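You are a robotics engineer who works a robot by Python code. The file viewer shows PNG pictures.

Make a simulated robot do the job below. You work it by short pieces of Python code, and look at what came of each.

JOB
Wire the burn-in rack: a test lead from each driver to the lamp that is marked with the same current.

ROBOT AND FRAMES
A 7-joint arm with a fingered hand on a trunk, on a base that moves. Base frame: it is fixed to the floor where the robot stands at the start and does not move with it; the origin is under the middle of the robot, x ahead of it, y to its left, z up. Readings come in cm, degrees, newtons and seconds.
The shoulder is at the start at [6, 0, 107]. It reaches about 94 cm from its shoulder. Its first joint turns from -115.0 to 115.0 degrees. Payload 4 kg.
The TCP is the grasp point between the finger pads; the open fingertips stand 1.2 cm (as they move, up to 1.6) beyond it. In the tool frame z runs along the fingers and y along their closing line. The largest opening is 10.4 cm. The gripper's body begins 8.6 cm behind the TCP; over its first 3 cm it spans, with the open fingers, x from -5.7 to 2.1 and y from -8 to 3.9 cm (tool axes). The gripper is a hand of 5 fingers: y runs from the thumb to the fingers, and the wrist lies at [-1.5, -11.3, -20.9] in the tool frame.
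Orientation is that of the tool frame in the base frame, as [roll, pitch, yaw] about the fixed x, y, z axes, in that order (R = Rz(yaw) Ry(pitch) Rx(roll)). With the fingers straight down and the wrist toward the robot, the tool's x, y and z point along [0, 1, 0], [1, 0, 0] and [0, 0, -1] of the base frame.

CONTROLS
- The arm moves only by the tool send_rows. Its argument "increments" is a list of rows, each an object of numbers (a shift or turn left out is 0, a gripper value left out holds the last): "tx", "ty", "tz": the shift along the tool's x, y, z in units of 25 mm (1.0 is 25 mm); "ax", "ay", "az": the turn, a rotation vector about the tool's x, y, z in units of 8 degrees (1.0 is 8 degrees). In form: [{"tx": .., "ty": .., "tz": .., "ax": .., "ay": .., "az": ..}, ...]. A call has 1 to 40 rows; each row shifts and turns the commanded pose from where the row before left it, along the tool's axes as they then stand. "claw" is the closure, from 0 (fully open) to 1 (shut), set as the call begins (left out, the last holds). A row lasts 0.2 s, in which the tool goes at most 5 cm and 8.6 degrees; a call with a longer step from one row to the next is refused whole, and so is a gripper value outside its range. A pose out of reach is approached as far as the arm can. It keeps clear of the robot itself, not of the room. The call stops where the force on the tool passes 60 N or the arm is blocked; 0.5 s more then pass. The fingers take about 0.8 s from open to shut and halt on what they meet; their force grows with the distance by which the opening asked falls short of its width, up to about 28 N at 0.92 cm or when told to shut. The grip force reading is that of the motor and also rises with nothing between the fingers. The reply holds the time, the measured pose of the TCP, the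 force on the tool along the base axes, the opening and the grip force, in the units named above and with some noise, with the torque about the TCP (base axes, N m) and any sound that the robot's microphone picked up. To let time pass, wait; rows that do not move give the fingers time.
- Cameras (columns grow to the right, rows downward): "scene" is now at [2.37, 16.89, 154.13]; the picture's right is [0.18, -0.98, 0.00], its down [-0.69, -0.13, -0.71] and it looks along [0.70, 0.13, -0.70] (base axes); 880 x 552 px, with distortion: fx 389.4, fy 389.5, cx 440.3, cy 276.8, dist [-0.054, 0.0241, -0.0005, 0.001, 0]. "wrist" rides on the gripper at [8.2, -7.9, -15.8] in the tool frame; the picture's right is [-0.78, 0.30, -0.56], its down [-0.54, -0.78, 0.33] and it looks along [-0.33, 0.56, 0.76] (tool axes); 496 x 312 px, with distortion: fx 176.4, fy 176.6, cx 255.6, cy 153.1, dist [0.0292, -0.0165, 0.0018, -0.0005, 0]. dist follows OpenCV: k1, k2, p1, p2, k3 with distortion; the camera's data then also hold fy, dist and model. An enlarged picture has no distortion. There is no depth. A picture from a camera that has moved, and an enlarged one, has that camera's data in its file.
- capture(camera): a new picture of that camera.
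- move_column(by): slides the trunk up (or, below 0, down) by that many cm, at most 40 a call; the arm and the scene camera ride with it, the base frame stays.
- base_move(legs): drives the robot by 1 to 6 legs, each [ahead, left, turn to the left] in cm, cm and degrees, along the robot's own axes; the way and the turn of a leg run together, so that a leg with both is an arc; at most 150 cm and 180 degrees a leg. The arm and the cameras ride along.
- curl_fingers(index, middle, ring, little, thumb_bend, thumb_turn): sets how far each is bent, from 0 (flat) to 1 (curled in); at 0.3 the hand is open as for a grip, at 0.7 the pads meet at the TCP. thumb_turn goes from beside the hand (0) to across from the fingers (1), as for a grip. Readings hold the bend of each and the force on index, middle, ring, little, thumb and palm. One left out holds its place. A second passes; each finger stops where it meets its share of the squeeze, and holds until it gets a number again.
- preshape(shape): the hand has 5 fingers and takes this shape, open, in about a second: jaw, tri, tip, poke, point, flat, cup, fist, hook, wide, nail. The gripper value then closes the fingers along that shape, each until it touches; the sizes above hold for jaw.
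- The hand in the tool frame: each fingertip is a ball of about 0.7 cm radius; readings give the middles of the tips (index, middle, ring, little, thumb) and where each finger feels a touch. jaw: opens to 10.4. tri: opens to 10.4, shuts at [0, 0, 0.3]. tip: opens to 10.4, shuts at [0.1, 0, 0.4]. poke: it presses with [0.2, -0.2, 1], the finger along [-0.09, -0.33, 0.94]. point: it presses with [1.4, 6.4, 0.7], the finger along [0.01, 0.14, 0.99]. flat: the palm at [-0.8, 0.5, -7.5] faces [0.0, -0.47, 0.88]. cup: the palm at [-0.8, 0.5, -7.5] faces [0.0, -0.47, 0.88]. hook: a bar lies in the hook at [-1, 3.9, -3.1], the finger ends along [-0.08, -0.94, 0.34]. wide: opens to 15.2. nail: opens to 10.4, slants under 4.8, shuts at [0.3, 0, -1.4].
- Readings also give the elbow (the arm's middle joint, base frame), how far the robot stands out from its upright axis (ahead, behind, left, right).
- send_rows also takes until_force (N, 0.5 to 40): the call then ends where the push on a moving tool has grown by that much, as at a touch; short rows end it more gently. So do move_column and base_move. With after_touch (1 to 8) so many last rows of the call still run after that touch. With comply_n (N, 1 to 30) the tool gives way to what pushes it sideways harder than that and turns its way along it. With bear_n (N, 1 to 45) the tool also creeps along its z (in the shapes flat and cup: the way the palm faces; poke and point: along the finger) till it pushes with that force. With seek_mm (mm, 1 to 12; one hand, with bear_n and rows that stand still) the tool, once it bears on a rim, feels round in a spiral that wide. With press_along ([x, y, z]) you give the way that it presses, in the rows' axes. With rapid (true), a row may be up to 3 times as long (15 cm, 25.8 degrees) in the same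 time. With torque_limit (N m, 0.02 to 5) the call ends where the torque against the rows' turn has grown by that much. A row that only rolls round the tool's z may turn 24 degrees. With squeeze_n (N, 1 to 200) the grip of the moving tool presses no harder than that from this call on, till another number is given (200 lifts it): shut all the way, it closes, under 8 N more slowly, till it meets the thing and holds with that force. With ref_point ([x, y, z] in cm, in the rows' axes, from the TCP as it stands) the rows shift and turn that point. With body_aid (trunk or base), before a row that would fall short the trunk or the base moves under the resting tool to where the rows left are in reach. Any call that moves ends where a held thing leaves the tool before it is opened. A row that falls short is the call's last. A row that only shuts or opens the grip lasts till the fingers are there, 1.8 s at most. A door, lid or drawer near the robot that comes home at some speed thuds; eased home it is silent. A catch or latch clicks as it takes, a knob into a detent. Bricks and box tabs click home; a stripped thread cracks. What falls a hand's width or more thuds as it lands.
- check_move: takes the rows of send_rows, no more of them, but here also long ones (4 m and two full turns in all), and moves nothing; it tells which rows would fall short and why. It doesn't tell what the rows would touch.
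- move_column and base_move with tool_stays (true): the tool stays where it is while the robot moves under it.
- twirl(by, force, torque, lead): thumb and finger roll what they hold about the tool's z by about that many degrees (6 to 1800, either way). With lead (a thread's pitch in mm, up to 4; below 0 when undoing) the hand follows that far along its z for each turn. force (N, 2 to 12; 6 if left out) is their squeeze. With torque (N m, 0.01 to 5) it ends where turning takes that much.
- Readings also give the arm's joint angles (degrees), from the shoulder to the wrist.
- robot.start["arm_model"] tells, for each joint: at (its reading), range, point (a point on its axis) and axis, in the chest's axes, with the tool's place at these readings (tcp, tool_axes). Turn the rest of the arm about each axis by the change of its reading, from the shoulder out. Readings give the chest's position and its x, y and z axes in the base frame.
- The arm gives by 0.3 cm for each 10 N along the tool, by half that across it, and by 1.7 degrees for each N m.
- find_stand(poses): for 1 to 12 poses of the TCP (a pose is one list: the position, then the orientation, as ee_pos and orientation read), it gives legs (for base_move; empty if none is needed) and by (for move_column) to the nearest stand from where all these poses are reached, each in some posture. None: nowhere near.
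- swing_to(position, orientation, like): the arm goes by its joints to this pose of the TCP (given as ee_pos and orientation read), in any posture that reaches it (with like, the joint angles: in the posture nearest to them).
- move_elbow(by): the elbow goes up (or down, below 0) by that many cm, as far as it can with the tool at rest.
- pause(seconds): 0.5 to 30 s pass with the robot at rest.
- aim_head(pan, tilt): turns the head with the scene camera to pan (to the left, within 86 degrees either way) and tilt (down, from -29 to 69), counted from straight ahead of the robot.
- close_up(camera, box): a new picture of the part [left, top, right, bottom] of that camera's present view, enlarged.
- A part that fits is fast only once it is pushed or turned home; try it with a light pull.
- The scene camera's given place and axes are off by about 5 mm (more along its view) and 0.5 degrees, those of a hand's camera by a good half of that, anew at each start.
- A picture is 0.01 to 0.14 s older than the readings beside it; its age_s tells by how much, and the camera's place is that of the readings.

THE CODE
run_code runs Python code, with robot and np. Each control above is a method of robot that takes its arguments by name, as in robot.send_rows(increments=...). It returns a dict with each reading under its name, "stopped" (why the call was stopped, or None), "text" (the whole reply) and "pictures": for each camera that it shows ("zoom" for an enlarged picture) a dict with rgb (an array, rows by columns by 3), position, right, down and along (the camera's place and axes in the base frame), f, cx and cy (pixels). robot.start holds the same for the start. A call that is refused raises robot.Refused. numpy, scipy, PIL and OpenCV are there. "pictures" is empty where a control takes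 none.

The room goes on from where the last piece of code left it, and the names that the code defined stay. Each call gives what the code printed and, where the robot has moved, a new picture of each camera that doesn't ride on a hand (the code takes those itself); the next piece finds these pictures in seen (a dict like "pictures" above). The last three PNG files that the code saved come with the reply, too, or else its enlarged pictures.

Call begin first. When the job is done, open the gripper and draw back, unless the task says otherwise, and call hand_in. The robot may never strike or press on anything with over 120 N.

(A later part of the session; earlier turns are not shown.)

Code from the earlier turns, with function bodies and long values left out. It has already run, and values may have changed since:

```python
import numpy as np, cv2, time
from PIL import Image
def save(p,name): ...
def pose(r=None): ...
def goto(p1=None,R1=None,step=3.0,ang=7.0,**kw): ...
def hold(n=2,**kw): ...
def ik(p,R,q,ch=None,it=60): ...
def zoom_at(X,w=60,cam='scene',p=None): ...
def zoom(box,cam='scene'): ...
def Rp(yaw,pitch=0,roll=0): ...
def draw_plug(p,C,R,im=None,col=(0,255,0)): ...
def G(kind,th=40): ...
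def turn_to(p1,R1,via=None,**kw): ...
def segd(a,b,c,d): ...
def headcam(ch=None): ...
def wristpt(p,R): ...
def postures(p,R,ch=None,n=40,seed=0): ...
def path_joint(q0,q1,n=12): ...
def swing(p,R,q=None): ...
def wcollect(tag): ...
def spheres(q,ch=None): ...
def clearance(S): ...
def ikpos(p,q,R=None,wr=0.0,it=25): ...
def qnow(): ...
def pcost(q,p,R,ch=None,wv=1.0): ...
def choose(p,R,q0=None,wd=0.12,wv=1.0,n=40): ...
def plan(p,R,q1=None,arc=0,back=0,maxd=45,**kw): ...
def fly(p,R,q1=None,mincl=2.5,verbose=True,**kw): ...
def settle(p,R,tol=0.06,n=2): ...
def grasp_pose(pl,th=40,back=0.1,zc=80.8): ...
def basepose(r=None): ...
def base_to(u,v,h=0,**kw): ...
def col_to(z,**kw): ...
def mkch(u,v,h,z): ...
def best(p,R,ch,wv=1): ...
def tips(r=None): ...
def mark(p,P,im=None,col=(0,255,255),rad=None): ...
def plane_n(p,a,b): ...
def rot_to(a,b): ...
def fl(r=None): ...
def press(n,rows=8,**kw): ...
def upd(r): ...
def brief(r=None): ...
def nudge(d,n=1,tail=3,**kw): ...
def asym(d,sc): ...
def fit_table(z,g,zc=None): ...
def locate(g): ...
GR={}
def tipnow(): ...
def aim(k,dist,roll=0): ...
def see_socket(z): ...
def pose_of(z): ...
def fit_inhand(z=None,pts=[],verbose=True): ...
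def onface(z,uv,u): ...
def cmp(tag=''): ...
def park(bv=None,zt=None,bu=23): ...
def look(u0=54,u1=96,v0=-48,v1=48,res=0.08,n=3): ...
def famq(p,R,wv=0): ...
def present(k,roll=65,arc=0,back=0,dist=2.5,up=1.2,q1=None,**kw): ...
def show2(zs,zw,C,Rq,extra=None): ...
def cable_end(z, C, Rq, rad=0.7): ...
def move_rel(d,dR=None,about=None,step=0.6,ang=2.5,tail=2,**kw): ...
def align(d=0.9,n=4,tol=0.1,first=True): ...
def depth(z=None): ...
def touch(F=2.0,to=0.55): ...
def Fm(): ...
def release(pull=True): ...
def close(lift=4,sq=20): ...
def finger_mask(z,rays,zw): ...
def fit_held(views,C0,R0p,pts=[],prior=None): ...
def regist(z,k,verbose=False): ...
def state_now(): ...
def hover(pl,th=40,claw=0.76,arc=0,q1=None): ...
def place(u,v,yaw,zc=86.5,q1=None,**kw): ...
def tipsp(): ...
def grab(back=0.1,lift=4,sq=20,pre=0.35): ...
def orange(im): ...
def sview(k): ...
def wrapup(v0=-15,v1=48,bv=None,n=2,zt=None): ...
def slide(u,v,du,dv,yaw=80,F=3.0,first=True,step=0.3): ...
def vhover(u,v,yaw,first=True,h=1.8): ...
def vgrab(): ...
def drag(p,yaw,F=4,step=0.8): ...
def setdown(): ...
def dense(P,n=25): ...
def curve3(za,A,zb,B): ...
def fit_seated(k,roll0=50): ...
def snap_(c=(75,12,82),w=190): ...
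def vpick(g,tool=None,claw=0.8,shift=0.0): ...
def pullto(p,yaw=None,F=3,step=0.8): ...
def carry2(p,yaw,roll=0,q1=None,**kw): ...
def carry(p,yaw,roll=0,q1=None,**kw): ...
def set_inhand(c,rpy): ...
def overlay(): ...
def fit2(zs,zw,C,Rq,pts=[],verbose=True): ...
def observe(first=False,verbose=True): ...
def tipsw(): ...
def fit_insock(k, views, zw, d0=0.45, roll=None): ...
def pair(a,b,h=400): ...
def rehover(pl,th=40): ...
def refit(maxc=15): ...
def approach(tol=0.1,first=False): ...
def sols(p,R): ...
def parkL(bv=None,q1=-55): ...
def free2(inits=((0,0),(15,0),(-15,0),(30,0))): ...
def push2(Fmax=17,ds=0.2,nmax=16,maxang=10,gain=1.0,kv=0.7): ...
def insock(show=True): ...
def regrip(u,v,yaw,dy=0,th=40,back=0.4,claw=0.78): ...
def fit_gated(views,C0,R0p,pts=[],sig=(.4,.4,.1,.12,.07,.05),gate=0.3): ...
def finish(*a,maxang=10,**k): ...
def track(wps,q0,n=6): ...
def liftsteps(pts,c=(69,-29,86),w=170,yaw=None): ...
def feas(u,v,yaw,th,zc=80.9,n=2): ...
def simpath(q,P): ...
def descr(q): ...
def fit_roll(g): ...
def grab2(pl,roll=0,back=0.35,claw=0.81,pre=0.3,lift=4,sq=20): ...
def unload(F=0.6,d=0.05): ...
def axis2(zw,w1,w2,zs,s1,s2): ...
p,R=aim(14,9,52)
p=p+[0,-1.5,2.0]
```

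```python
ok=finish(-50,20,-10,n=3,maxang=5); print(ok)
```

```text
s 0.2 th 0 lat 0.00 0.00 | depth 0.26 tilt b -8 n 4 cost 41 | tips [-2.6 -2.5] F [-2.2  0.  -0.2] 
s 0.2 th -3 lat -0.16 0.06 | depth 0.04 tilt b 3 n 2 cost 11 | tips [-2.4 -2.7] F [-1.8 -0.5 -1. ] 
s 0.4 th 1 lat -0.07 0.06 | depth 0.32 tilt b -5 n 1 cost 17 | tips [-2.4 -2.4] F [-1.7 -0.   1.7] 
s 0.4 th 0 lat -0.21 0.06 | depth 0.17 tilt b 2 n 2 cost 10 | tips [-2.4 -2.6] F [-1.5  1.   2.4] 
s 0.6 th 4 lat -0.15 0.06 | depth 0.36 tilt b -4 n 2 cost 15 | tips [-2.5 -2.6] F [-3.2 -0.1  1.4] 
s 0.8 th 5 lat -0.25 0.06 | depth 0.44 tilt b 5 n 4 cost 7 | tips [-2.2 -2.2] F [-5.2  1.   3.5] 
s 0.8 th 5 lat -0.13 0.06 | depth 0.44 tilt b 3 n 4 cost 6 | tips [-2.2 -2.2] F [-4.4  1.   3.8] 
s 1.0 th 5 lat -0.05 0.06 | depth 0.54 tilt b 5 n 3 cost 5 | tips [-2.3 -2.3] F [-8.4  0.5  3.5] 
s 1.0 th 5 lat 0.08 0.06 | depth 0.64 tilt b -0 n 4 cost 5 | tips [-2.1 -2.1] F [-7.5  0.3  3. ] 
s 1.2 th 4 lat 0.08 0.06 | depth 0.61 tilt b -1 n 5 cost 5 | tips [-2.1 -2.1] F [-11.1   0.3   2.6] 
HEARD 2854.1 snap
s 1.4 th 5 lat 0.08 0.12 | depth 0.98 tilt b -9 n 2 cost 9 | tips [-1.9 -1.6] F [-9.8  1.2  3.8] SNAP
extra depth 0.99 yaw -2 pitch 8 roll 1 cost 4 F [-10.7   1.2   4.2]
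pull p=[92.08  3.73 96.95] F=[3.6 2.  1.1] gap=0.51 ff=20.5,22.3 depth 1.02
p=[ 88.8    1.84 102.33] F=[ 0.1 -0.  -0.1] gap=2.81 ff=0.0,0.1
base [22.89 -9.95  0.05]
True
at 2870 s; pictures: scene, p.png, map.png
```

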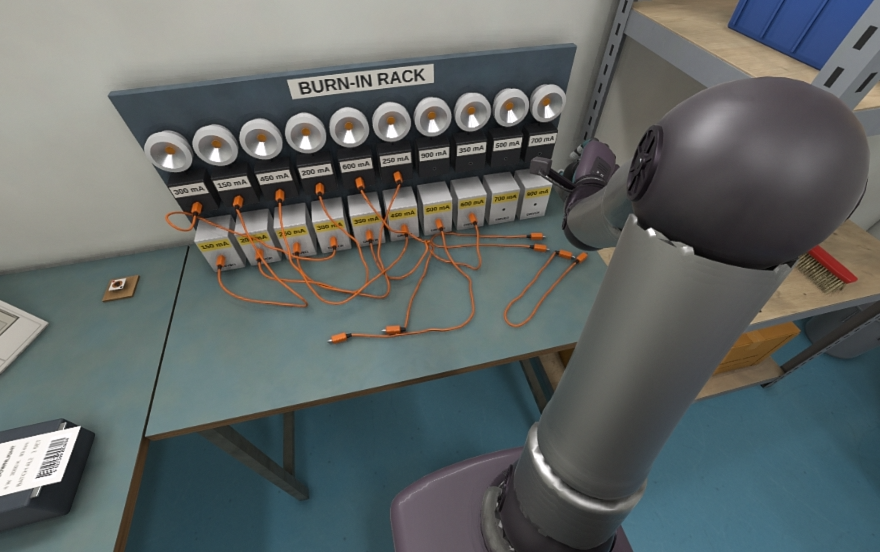

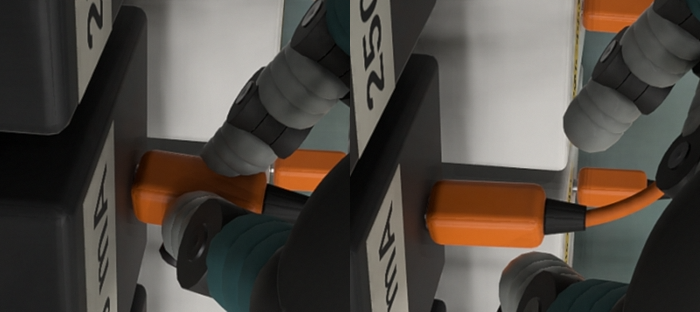

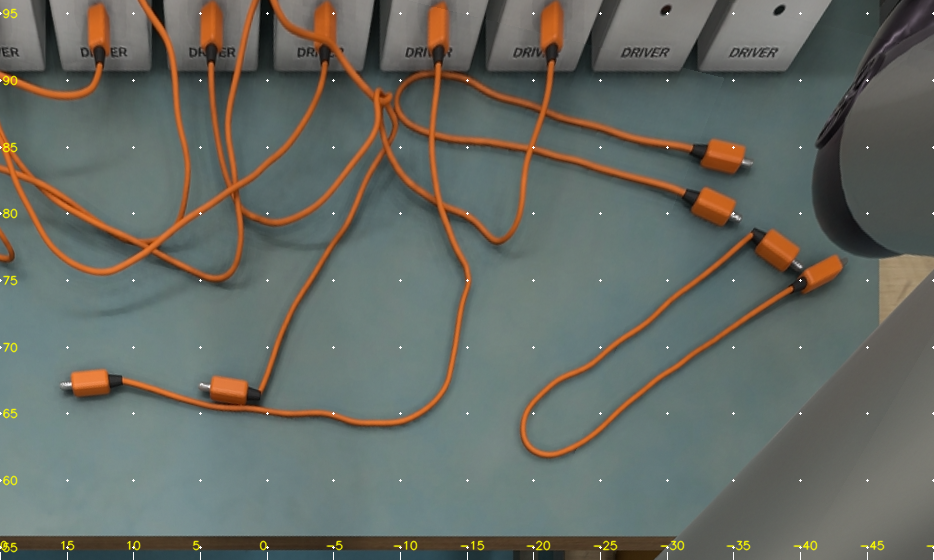

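```python
G2=locate((80.4,-33.4,-108)); G1=locate((84.2,-34.2,-103))
def feas(u,v,yaw,th,zc=80.9,n=2,neg=True):
    gp,gR=grasp_pose((u,v,yaw),th,0.1,zc=zc); s=[o for o in sols(gp,gR) if o[1][5]<0 or not neg]
    return [(round(c),np.round(q).astype(int).tolist(),float(round(clearance(spheres(q))[6:].min(),1))) for c,q in s[:n]]
for a in [(80.4,-33.4,72,0),(80.4,-33.4,72,-15),(75,-25,130,0),(75,-25,150,0),(75,-25,130,-15),(75,-25,150,-15),(75,-25,-45,38),(75,-25,-65,38),(84.2,-34.2,77,-15),(83,-36,135,-15),(83,-36,135,-25),(82,-34,140,-15),(82,-34,-50,38),(82,-34,-65,38)]:
    print(a,feas(*a))
```

```text
locate [  80.44  -33.47 -114.38] 1.0
locate [  84.2   -34.18 -103.62] 0.94
(80.4, -33.4, 72, 0) [(35, [71, 57, 63, 99, 90, -34, -127], 6.7), (58, [61, 46, 45, 99, 104, -20, -131], 6.7)]
(80.4, -33.4, 72, -15) [(0, [62, 53, 58, 101, 79, -43, -118], 6.8), (16, [51, 44, 40, 101, 87, -31, -116], 6.8)]
(75, -25, 130, 0) [(0, [16, 38, -20, 100, -114, -53, 62], 6.7), (0, [28, 36, -5, 100, -122, -47, 66], 6.7)]
(75, -25, 150, 0) [(0, [17, 43, -21, 92, -122, -66, 53], 6.7), (30, [37, 41, 7, 92, -140, -56, 63], 6.7)]
(75, -25, 130, -15) [(0, [19, 31, -13, 111, -102, -36, 41], 6.8), (36, [39, 31, 12, 111, -114, -26, 47], 6.8)]
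(75, -25, 150, -15) [(0, [19, 36, -17, 104, -112, -52, 34], 6.8), (0, [33, 35, 1, 104, -122, -45, 39], 6.8)]
(75, -25, -45, 38) [(0, [15, 45, 25, 103, 109, -76, 19], 3.5), (0, [-2, 42, 3, 103, 120, -65, 14], 3.5)]
(75, -25, -65, 38) [(0, [4, 49, 10, 89, 130, -82, 19], 3.5), (27, [16, 52, 28, 89, 120, -90, 24], 3.5)]
(84.2, -34.2, 77, -15) [(17, [60, 57, 58, 93, 82, -42, -129], 3.7), (20, [51, 49, 42, 93, 92, -30, -128], 3.7)]
(83, -36, 135, -15) [(44, [23, 49, -21, 81, -111, -54, 51], 2.3), (62, [39, 47, 4, 81, -131, -43, 59], 2.3)]
(83, -36, 135, -25) [(13, [23, 45, -17, 90, -102, -44, 34], 4.9), (29, [37, 43, 3, 90, -115, -35, 39], 4.9)]
(82, -34, 140, -15) [(30, [22, 47, -20, 84, -112, -55, 47], 3.4), (47, [38, 45, 3, 84, -129, -46, 54], 3.4)]
(82, -34, -50, 38) [(0, [20, 53, 21, 83, 108, -77, 7], 3.5), (0, [6, 51, 0, 83, 123, -67, 1], 3.5)]
(82, -34, -65, 38) [(23, [11, 58, 8, 70, 126, -82, 6], 2.4), (47, [20, 60, 24, 70, 114, -89, 10], 2.4)]
at 2870 s; pictures: 3835_zoom.png, 3837_zoom.png
```

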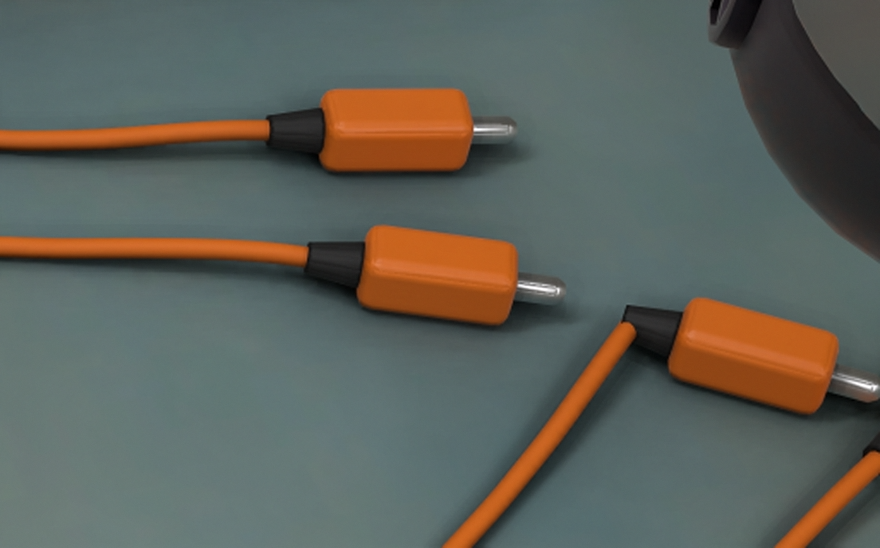

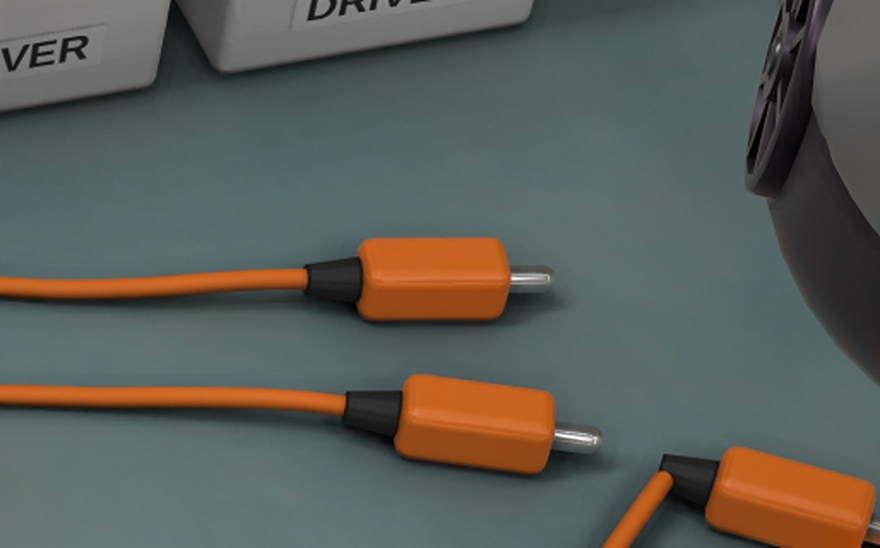

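```python
P=[grasp_pose((80.44-5*t,-33.47+8*t,65.6+75*t),0,0,zc=81+3*np.sin(np.pi*t)) for t in np.linspace(0,1,7)]
simpath([10,43,-25,90,66,23,-60],P); print()
P=[grasp_pose((84.2-2.5*t,-34.18+0*t,76.4+60*t),-15,0,zc=81+2*np.sin(np.pi*t)) for t in np.linspace(0,1,7)]
simpath([8,45,-30,90,80,23,-85],P); print(np.round(qnow()))
```

```text
[  8  39 -25 100  69  15 -61] e0.000 cl 4.8
[ 15  35 -18 101  68  21 -74] e0.000 cl 6.3
[ 19  33 -15 101  66  28 -85] e0.000 cl 7.4
[ 22  33 -13 100  63  36 -94] e0.000 cl 7.8
[  25   34  -11   98   60   43 -102] e0.000 cl 7.4
[  26   36   -9   97   57   49 -110] e0.000 cl 6.3
[  27   39   -7   95   53   55 -118] e0.000 cl 4.8

[ -6  48 -40  93  69  17 -67] e0.000 cl 2.3
[  2  43 -31  94  72  18 -84] e0.000 cl 2.7
[  9  40 -25  94  73  23 -98] e0.000 cl 3.2
[  14   40  -21   93   73   30 -108] e0.000 cl 3.5
[  18   41  -19   92   71   37 -117] e0.000 cl 3.8
[  22   43  -17   89   69   44 -124] e0.000 cl 4.1
[  25   45  -16   86   66   51 -131] e0.000 cl 4.0
[ 35.  18.   6. 118.   1. -37.  29.]
at 2870 s; pictures: none, as the robot has not moved
```

```python
def vhov(x,tool,q1,th=0,claw=0.8,hi=10,**kw):
    hold(3,claw=claw); pl=np.array([x[0],x[1],tool]); gp,gR=grasp_pose(pl,th,0,zc=80.85); GR.update(th=th,pl=pl)
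    if q1 is not None: fly(gp+[0,0,hi],gR,q1,**kw)
    goto(gp+[0,0,1.8],gR,step=1.2); hold(2)
    z=zoom_at(np.r_[x[:2],80.9],90,'wrist'); xw,qw=fit_table(z,x,80.8); print('wrist',xw,round(qw,2),brief(),np.round(qnow()))
    save({'rgb':draw_plug(z,np.r_[xw[:2],80.8],Rp(xw[2]))},'w.png')
    c=(x+xw)/2 if qw>0.45 and np.linalg.norm((xw-x)[:2])<0.8 else x
    gp,gR=grasp_pose((c[0],c[1],tool),th,0,zc=80.85); e=gp-pose()[0]; e[2]=0
    if np.linalg.norm(e)>0.1: nudge(e,n=2,tail=2)
vhov(G2,G2[2]+180,[12,32,-20,100,69,22,-62])
```

```text
fly 2 clear 7.2 low 89.8 [ -2.  31. -38.  96.  46.  27. -37.]
wrist [  80.28  -33.53 -114.72] 0.78 p=[ 80.12 -33.71  83.12] F=[-0.4  0.1 -0.1] gap=2.05 ff=0.0,0.0 [ 12.  35. -20. 100.  55.  14. -50.]
at 2878 s; pictures: scene, w.png
```

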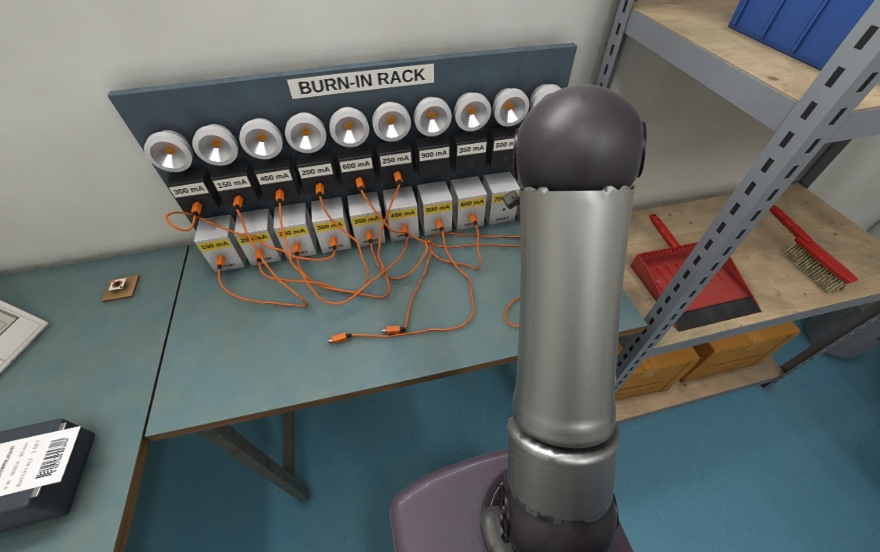

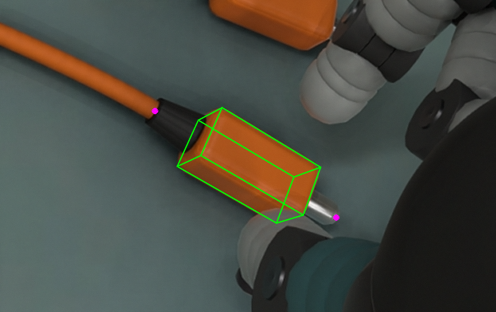

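```python
vgrab(); nudge([0,0,2],n=3,tail=1)
ok=pullto([76.5,-30,83.5],85)
if ok: ok=pullto([74.5,-26,83.5],115)
if ok: ok=pullto([75,-25,83],132)
z=zoom([0,0,496,312],'wrist'); save(z,'w.png')
```

```text
touch p=[ 80.6  -33.4   81.25] F=[ 0.1  0.4 -0.2] gap=2.08 ff=0.0,0.0
closed p=[ 80.6  -33.4   81.25] F=[-0.1  0.4  0. ] gap=0.74 ff=18.9,18.8
p=[ 76.8  -30.14  83.37] F=[-0.2  0.1  0.1] gap=0.7 ff=18.4,18.4 [ 27.  30.  -4. 107.  61.  18. -79.]
p=[ 74.4  -25.83  83.48] F=[-0.   0.2  0. ] gap=0.71 ff=18.6,18.4 [  34.   30.    2.  106.   56.   36. -101.]
p=[ 74.99 -24.94  82.96] F=[ 0.  -0.2 -0. ] gap=0.71 ff=18.6,18.5 [  35.   34.    4.  100.   50.   46. -109.]
at 2895 s; pictures: scene, w.png
```

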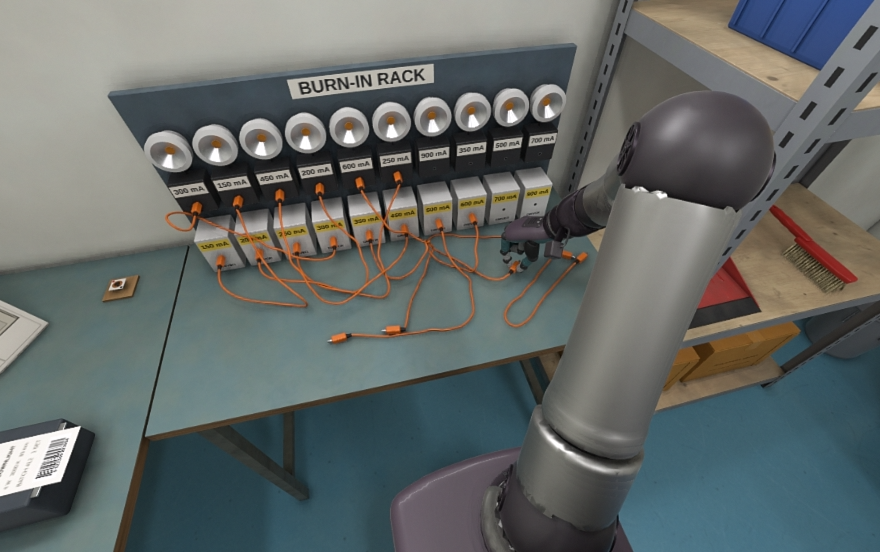

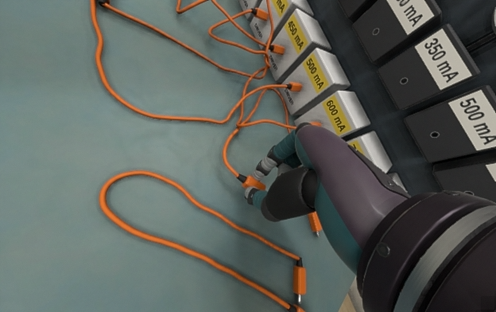

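```python
setdown(); a=snap_((78,-25,81),130)
G2=locate((75,-25,-50))
vhov(G1,G1[2]+180,[12,36,-20,96,72,18,-84],th=-12,hi=8)
save({'rgb':pair(a,np.array(Image.open('w.png'))[:,:,:3])},'w.png')
```

```text
down p=[ 74.98 -25.    81.27] F=[-0.1 -0.1  0.2] gap=0.71 ff=18.6,18.6
locate [ 74.95 -25.85 -76.66] 0.88
fly 2 clear 3.5 low 86.6 [ -6.  40. -43.  90.  50.  26. -50.]
wrist [  84.13  -34.32 -103.23] 0.68 p=[ 84.29 -34.08  82.89] F=[-0.2  0.1  0. ] gap=2.13 ff=0.0,0.0 [  2.  42. -30.  92.  53.  16. -56.]
at 2908 s; pictures: scene, w.png
```

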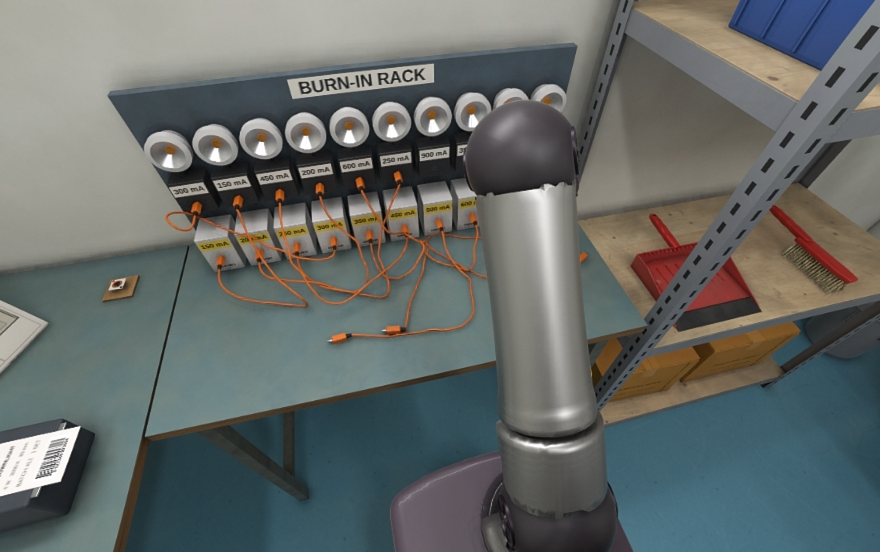

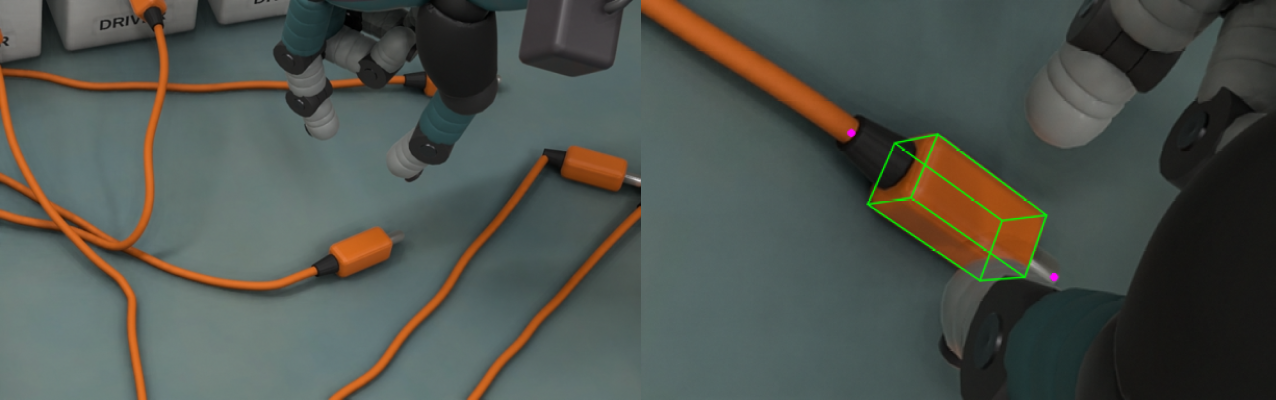

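```python
vgrab(); nudge([0,0,1.8],n=3,tail=1)
ok=pullto([81.5,-33.3,83],110)
if ok: ok=pullto([81,-32.3,82.8],142)
print('cl',clearance(spheres(qnow()))[6:].min())
setdown()
z=zoom_at(np.array([81,-32.6,80.9]),130,'wrist'); xw,qw=fit_table(z,(81,-33,-60),80.8); print(xw,qw)
save({'rgb':draw_plug(z,np.r_[xw[:2],80.8],Rp(xw[2]))},'w.png')
```

```text
touch p=[ 84.38 -34.39  81.16] F=[-0.2  0.1  0.4] gap=2.13 ff=0.0,0.1
closed p=[ 84.38 -34.44  81.27] F=[ 0.  -0.4  1.8] gap=0.63 ff=20.8,18.5
p=[ 81.51 -33.39  83.1 ] F=[-0.2  0.1  0. ] gap=0.64 ff=18.5,18.5 [  33.   37.    2.   95.   55.   26. -101.]
p=[ 80.78 -32.17  82.68] F=[-0.2  0.1  0.1] gap=0.64 ff=19.2,19.1 [  39.   43.    6.   85.   46.   48. -121.]
cl 4.020984735119654
down p=[ 80.91 -32.33  81.33] F=[ 0.  -0.1  0.2] gap=0.64 ff=19.8,19.7
[ 80.61 -32.32 -92.35] 0.96875
at 2929 s; pictures: scene, w.png
```

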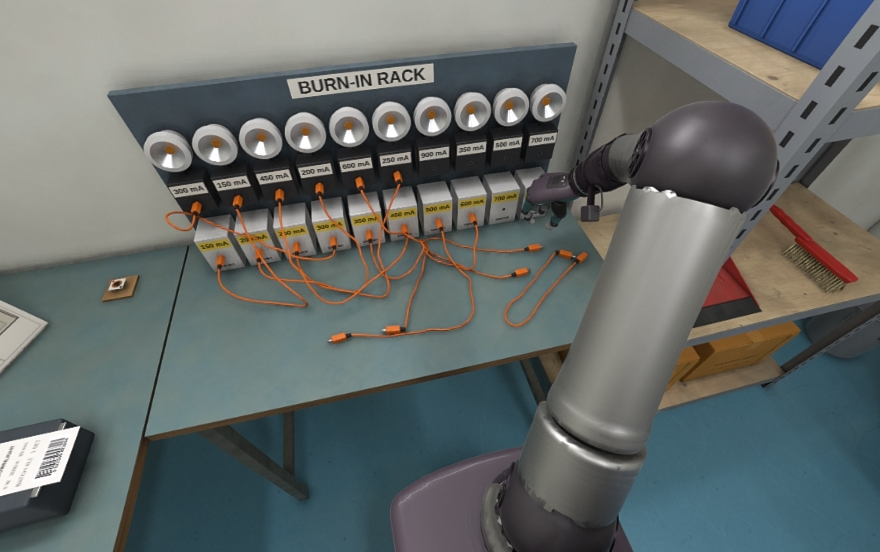

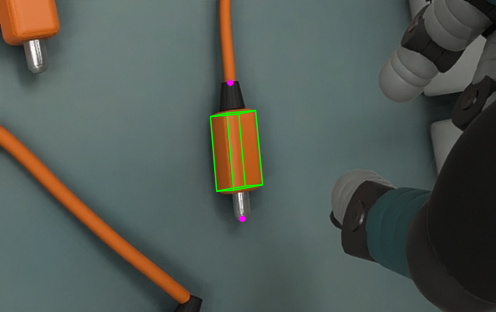

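```python
G1=xw.copy()
nudge([-3,3,9],n=5,tail=0)
park(); G2=locate(G2)
print(feas(*G2,38,n=3))
GR['th']=38; set_inhand([0.8,0.1,-0.6],[0,0,5])
for bv in (-10,-16,-22):
  ch=mkch(23,bv,0,99.3)
  for roll in (45,55,62):
    p,R=aim(8,-0.9,roll); out=[]
    for q0 in ([20,45,20,95,100,-50,0],[35,50,45,95,110,-40,-10],[10,45,0,95,90,-40,10]):
        q,e=ik(p,R,q0,ch)
        if e<1e-3: out.append((np.round(q).astype(int).tolist(),float(round(clearance(spheres(q,ch))[6:].min(),1)),round(pcost(q,p,R,ch))))
    print(bv,roll,out)
```

```text
locate [ 74.5  -26.53 -84.45] 0.9
[(37, [7, 55, 9, 76, 140, -92, 23], 3.5), (63, [17, 58, 26, 76, 129, -99, 30], 3.5), (124, [32, 69, 55, 76, 109, -114, 39], 3.5)]
-10 45 [([55, 52, 49, 85, 135, -37, -55], 5.1, 10), ([59, 56, 58, 85, 124, -41, -49], 5.1, 19), ([51, 49, 43, 85, 142, -34, -60], 5.1, 42)]
-10 55 [([60, 58, 56, 82, 141, -41, -62], 5.1, 72), ([63, 63, 64, 82, 130, -45, -56], 5.1, 57), ([58, 56, 52, 82, 147, -39, -66], 5.1, 85)]
-10 62 [([63, 63, 60, 79, 144, -44, -66], 5.1, 116), ([66, 68, 68, 79, 134, -48, -60], 4.5, 90), ([61, 60, 56, 79, 150, -43, -69], 5.1, 130)]
-16 45 [([48, 48, 47, 90, 133, -34, -45], 5.1, 38), ([53, 53, 56, 90, 121, -39, -39], 5.1, 64), ([44, 45, 40, 90, 141, -31, -51], 5.1, 59)]
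-16 55 [([55, 54, 54, 88, 139, -36, -53], 4.5, 112), ([59, 59, 62, 88, 128, -40, -47], 2.9, 107), ([53, 51, 49, 88, 147, -34, -58], 5.1, 129)]
-16 62 [([59, 59, 59, 86, 143, -39, -57], 2.5, 157), ([62, 64, 66, 86, 132, -42, -51], 1.4, 129), ([57, 56, 54, 86, 150, -37, -62], 3.2, 172)]
-22 45 [([41, 45, 44, 93, 130, -33, -36], 5.1, 81), ([47, 50, 54, 93, 119, -38, -29], 2.9, 109), ([36, 42, 36, 93, 140, -29, -42], 5.1, 97)]
-22 55 [([49, 51, 52, 92, 137, -33, -44], 1.7, 155), ([53, 56, 60, 92, 126, -37, -37], -0.2, 153), ([46, 48, 46, 92, 146, -30, -50], 3.1, 178)]
-22 62 [([53, 55, 57, 91, 142, -34, -49], -0.5, 203), ([57, 60, 64, 91, 130, -38, -42], -1.9, 178), ([51, 53, 52, 91, 150, -32, -54], 0.5, 227)]
at 2936 s; pictures: scene, 3902_zoom.png
```

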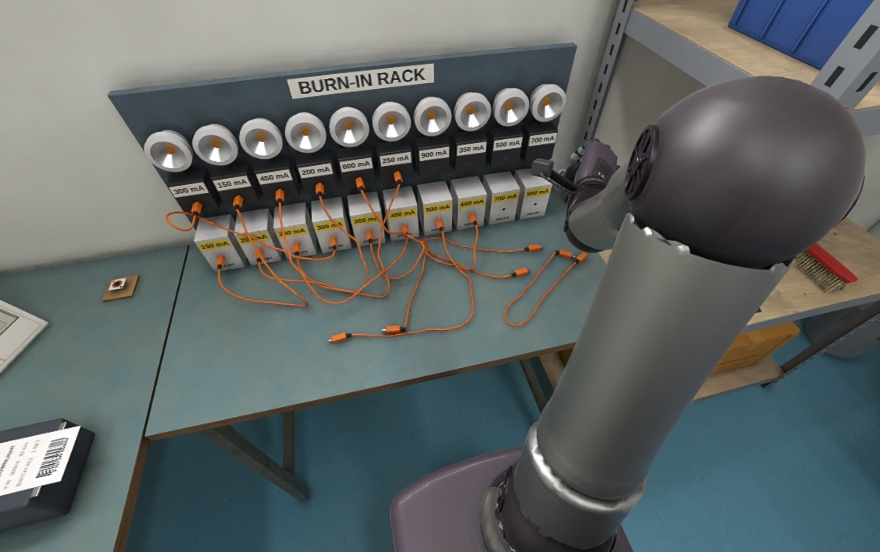

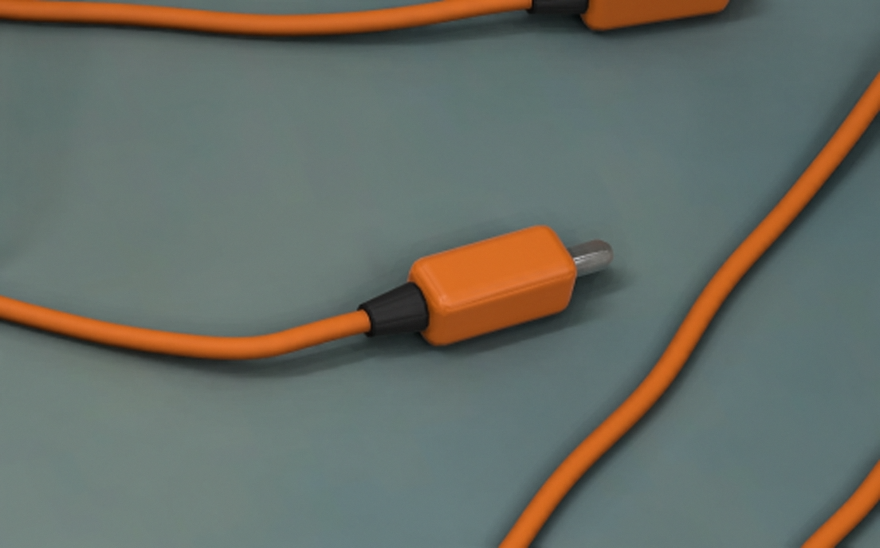

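```python
GR.pop('C_t',None)
hover(G2,38,claw=0.78,q1=[3,47,4,76,143,-92,20])
grab(back=0.3); im=refit(); print(GR['cost'])
```

```text
fly 4 clear 4.2 low 88.9 [  4.  46.   4.  76. 144. -99.  15.]
wrist fit [ 74.78 -26.63 -83.96] 0.62 d [ 0.29 -0.11  0.49] [  5.  52.   6.  77. 142. -93.  21.]
touch p=[ 74.41 -25.94  81.29] F=[-0.  -0.3  2.1] gap=2.52 ff=0.0,1.9
pre p=[ 74.44 -25.94  81.25] F=[0.3 0.5 4.1] gap=2.59 ff=0.0,3.9 [ 0.23 -1.85 -0.21  0.28  1.9  -0.24]
closed p=[ 74.36 -26.01  81.21] F=[ 0.4 -0.3  2.8] gap=0.54 ff=20.5,20.3
in hand [ 0.72  0.08 -0.6 ] rpy [-1. -0.  3.] cost 2 mid [ 0.27  0.02 -0.24] lag [ 0.38 -0.02 -0.02]
[ 0.32 -1.04 -0.27  0.21  1.07 -0.2 ]
in hand [ 0.7   0.11 -0.59] rpy [-5. -0.  3.] cost 3 mid [ 0.33  0.06 -0.22] lag [ 0.19 -0.06 -0.01]
lifted p=[ 74.42 -25.95  85.21] F=[-0.4 -0.1  0. ] gap=0.61 ff=9.2,9.1 [ 0.34 -1.08 -0.24  0.33  1.2  -0.19]
in hand [ 0.69  0.12 -0.59] rpy [-5.  0.  3.] cost 3 mid [ 0.33  0.06 -0.22] lag [ 0.19 -0.06 -0.01]
3.033846813490475
at 2955 s; pictures: scene, g.png
```

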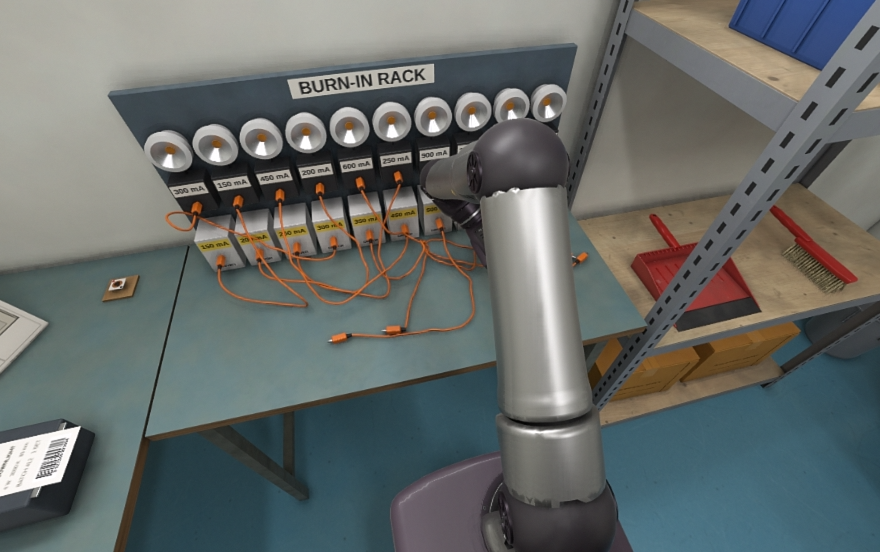

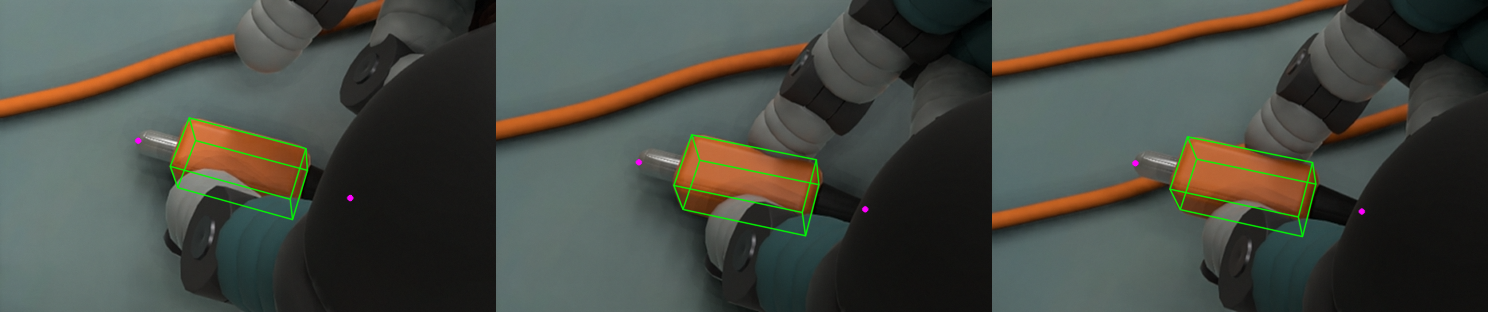

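```python
hold(3,claw=1.0,squeeze_n=24)
carry2([77,-27.5,86],-40,0); refit(8)
carry2([81,-28,86.5],-10,20); refit(8)
upd(robot.aim_head(pan=-25,tilt=48))
p,R=aim(8,3,47); q,e=ik(p+[0,0,0.6],R,[54,50,50,88,133,-38,-52]); print(np.round(q),e)
present(8,roll=47,mincl=2,dist=3,up=0.6,q1=q)
T,a=observe(False); save({'rgb':GR['ima']},'w.png')
```

```text
fly 2 clear 4.0 low 84.0 [  6.  36.   7. 102. 116. -66.   5.]
p=[ 77.   -27.56  85.95] F=[ 0.3  0.6 -0.4] gap=0.67 ff=11.0,11.1
in hand [ 0.83  0.07 -0.54] rpy [-1. -0.  2.] cost 4 mid [ 0.39  0.09 -0.16] lag [0.19 0.12 0.03]
fly 3 clear 4.7 low 84.7 [ 25.  28.  12. 109. 111. -25. -17.]
p=[ 81.04 -27.93  86.43] F=[-0.1  0.6 -0.1] gap=0.59 ff=11.5,11.6
in hand [ 0.74  0.09 -0.56] rpy [-2.  0.  3.] cost 10 mid [ 0.3   0.12 -0.19] lag [0.01 0.07 0.02]
[ 64.  49.  54.  95. 135. -32. -58.] 7.991670744290626e-07
fly 2 clear 3.4 low 83.4 [ 64.  49.  54.  95. 135. -32. -58.]
p=[ 84.87 -28.37  85.63] F=[ 0.4 -0.3  1. ] gap=0.55 ff=11.0,10.9
hand [ 0.77  0.2  -0.53] [-4. -3.  1.] cost 21 [0.66, 0.83, -0.011] | tip-soc [-3.08 -0.09  0.82] axis [ 1.   -0.06  0.03]
at 2966 s; pictures: scene, w.png
```

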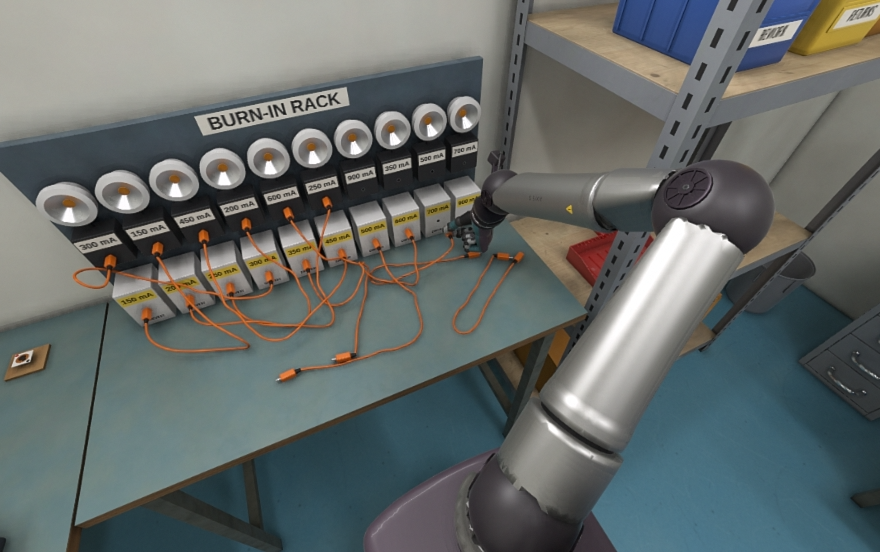

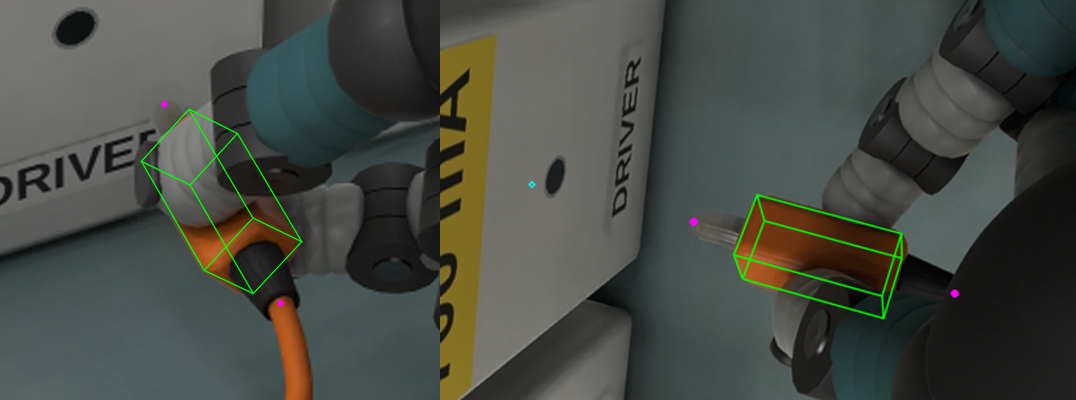

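```python
approach(); print(np.round(qnow()),clearance(spheres(qnow()))[6:].min())
```

```text
hand [ 0.77  0.2  -0.53] [-4. -3.  1.] cost 20 [0.66, 0.84, -0.009] | tip-soc [-3.08 -0.08  0.8 ] axis [ 1.   -0.05  0.03]
hand [ 0.75  0.16 -0.57] [-5. -4.  1.] cost 20 [0.7, 0.82, -0.003] | tip-soc [-0.88  0.02  0.16] axis [ 1.   -0.07  0.04]
hand [ 0.75  0.15 -0.53] [-4. -3.  2.] cost 16 [0.77, 0.81, -0.01] | tip-soc [-1.02  0.12 -0.02] axis [ 1.    0.03 -0.01]
hand [ 0.76  0.17 -0.58] [-5. -6. -0.] cost 19 [0.68, 0.88, -0.003] | tip-soc [-0.86 -0.32 -0.05] axis [ 1.   -0.03  0.  ]
[ 62.  56.  57.  86. 134. -40. -64.] 5.910909772074018
at 2969 s; pictures: scene, w.png
```

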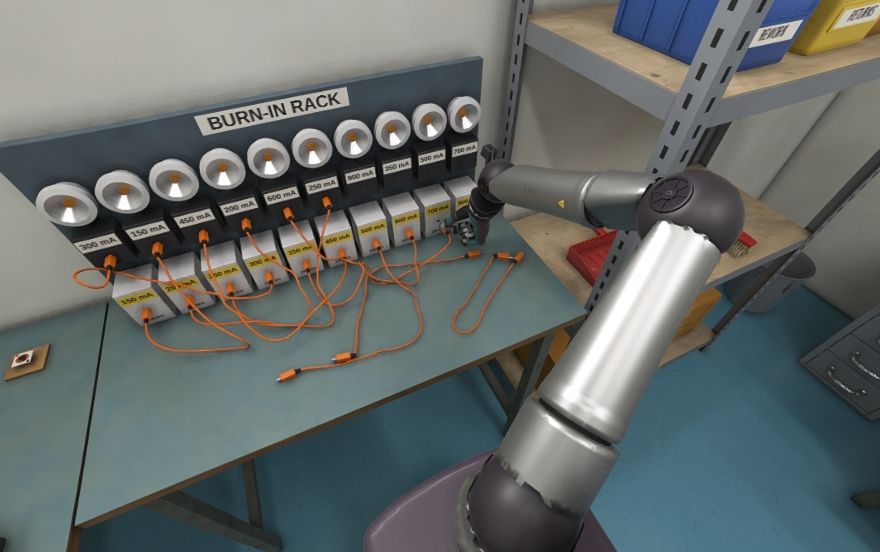

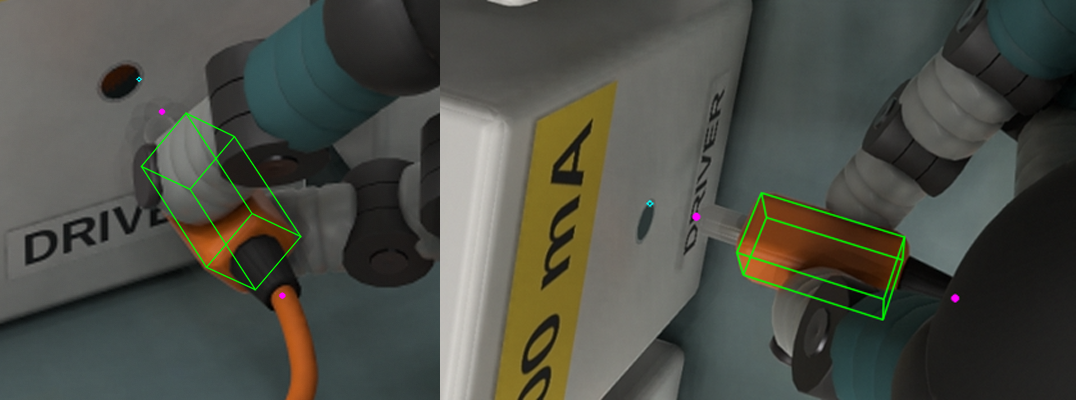

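```python
approach(); print(np.round(qnow()))
```

```text
hand [ 0.76  0.16 -0.59] [-5. -6. -0.] cost 20 [0.69, 0.86, -0.003] | tip-soc [-0.86 -0.32 -0.06] axis [ 1.   -0.03 -0.  ]
hand [ 0.76  0.17 -0.58] [-4. -5.  0.] cost 16 [0.73, 0.88, -0.006] | tip-soc [-0.81  0.01 -0.09] axis [ 1.   -0.01 -0.01]
touch depth 0.10 stopped p=[ 88.13 -28.4   84.78] F=[-0.7 -0.3 -1.1] gap=0.72 ff=10.2,8.9
[ 61.  56.  57.  85. 134. -40. -63.]
at 2975 s; pictures: scene, w.png
```

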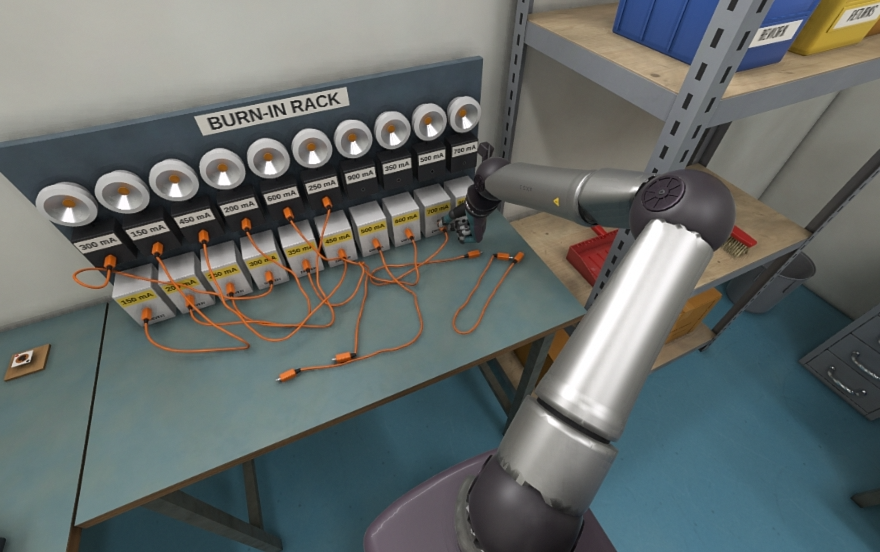

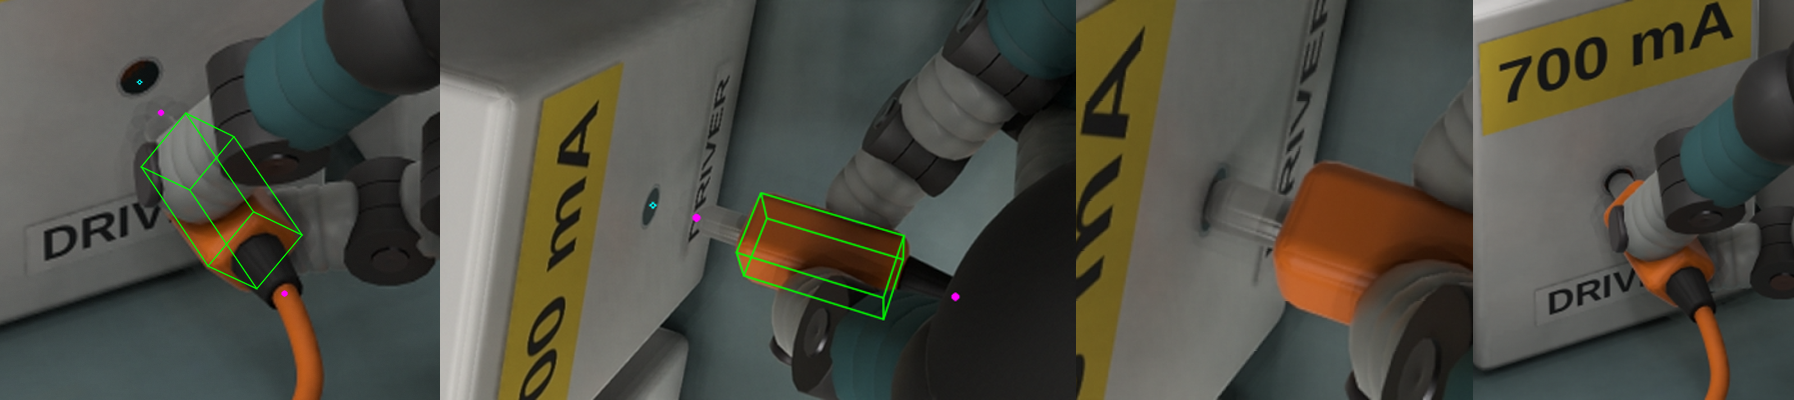

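```python
ok=finish(-50,5,None,n=3,maxang=8); print(ok)
```

```text
s 0.2 th 0 lat 0.00 0.00 | depth 0.18 tilt b -4 n -6 cost 33 | tips [-2.2 -2. ] F [-0.3 -0.7 -0.1] 
s 0.4 th -3 lat -0.12 -0.07 | depth 0.15 tilt b 5 n -2 cost 16 | tips [-2.2 -2.4] F [-2.1 -0.5  0.4] 
s 0.4 th 1 lat 0.00 -0.07 | depth 0.22 tilt b 3 n 0 cost 20 | tips [-2.3 -2.4] F [-1.4  0.6  1.3] 
s 0.6 th 1 lat 0.08 -0.07 | depth 0.33 tilt b -2 n 1 cost 18 | tips [-2.2 -2.2] F [-3.7  0.8  1.2] 
s 0.8 th -0 lat 0.02 -0.07 | depth 0.50 tilt b 1 n -0 cost 10 | tips [-2. -2.] F [-6.1 -0.4  1.7] 
s 1.0 th -0 lat 0.02 -0.07 | depth 0.41 tilt b 3 n 1 cost 16 | tips [-1.9 -2. ] F [-7.5 -0.5  1.8] 
s 1.2 th 1 lat 0.09 -0.07 | depth 0.49 tilt b -1 n 2 cost 16 | tips [-1.9 -1.9] F [-9.4 -0.7  1.2] 
HEARD 2987.6 snap
s 1.4 th 1 lat 0.09 -0.07 | depth 0.77 tilt b -1 n 2 cost 18 | tips [-1.6 -1.6] F [-8.1  0.3  1.3] SNAP
extra depth -0.49 yaw 5 pitch 2 roll -8 cost 35 F [-12.8   1.1   1.8]
pull p=[ 89.15 -28.3   84.9 ] F=[ 4.1  1.  -1.4] gap=0.5 ff=20.6,20.9 depth 0.95
p=[ 85.96 -30.23  90.77] F=[-1.4 -0.6  0.3] gap=2.63 ff=0.0,0.0
True
at 3006 s; pictures: scene, p.png, map.png
```

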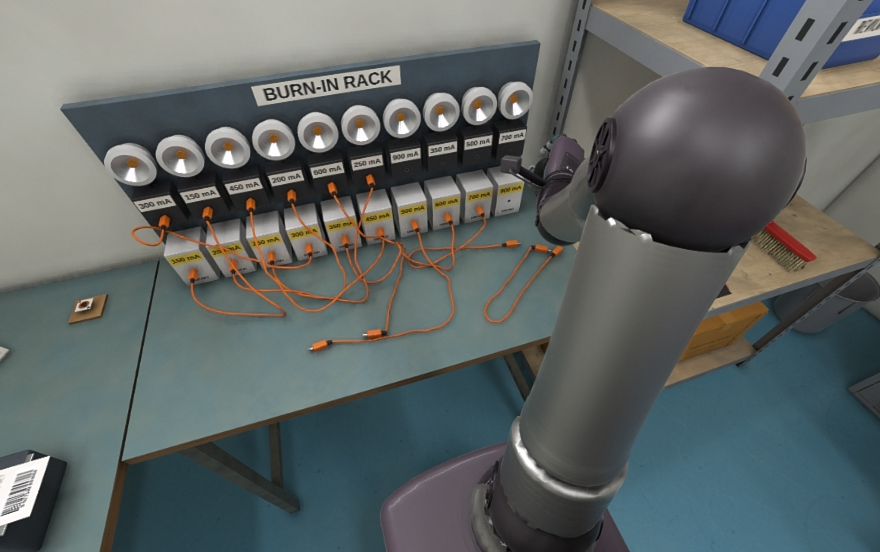

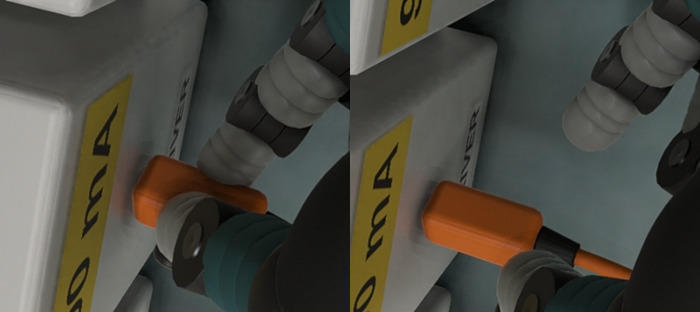

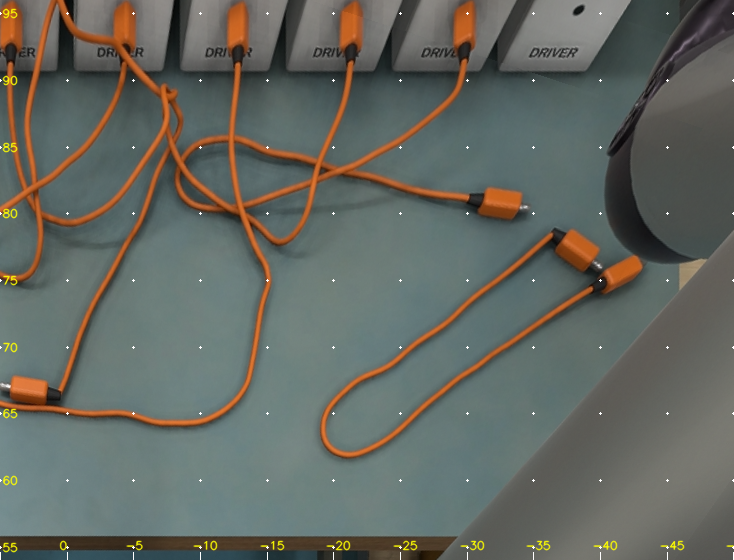

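```python
G1=locate((80.6,-32.3,-92))
vhov(G1,G1[2]+180,[14,33,-18,98,62,26,-75])
```

```text
locate [ 80.68 -32.46 -99.35] 0.93
fly 2 clear 7.2 low 89.8 [  8.  30. -28.  94.  52.  32. -58.]
wrist [ 80.44 -32.57 -99.06] 0.69 p=[ 80.71 -32.59  82.91] F=[ 0.2 -0.   0.2] gap=2.03 ff=0.0,0.0 [ 18.  36. -16.  98.  64.  22. -74.]
at 3013 s; pictures: scene, w.png
```

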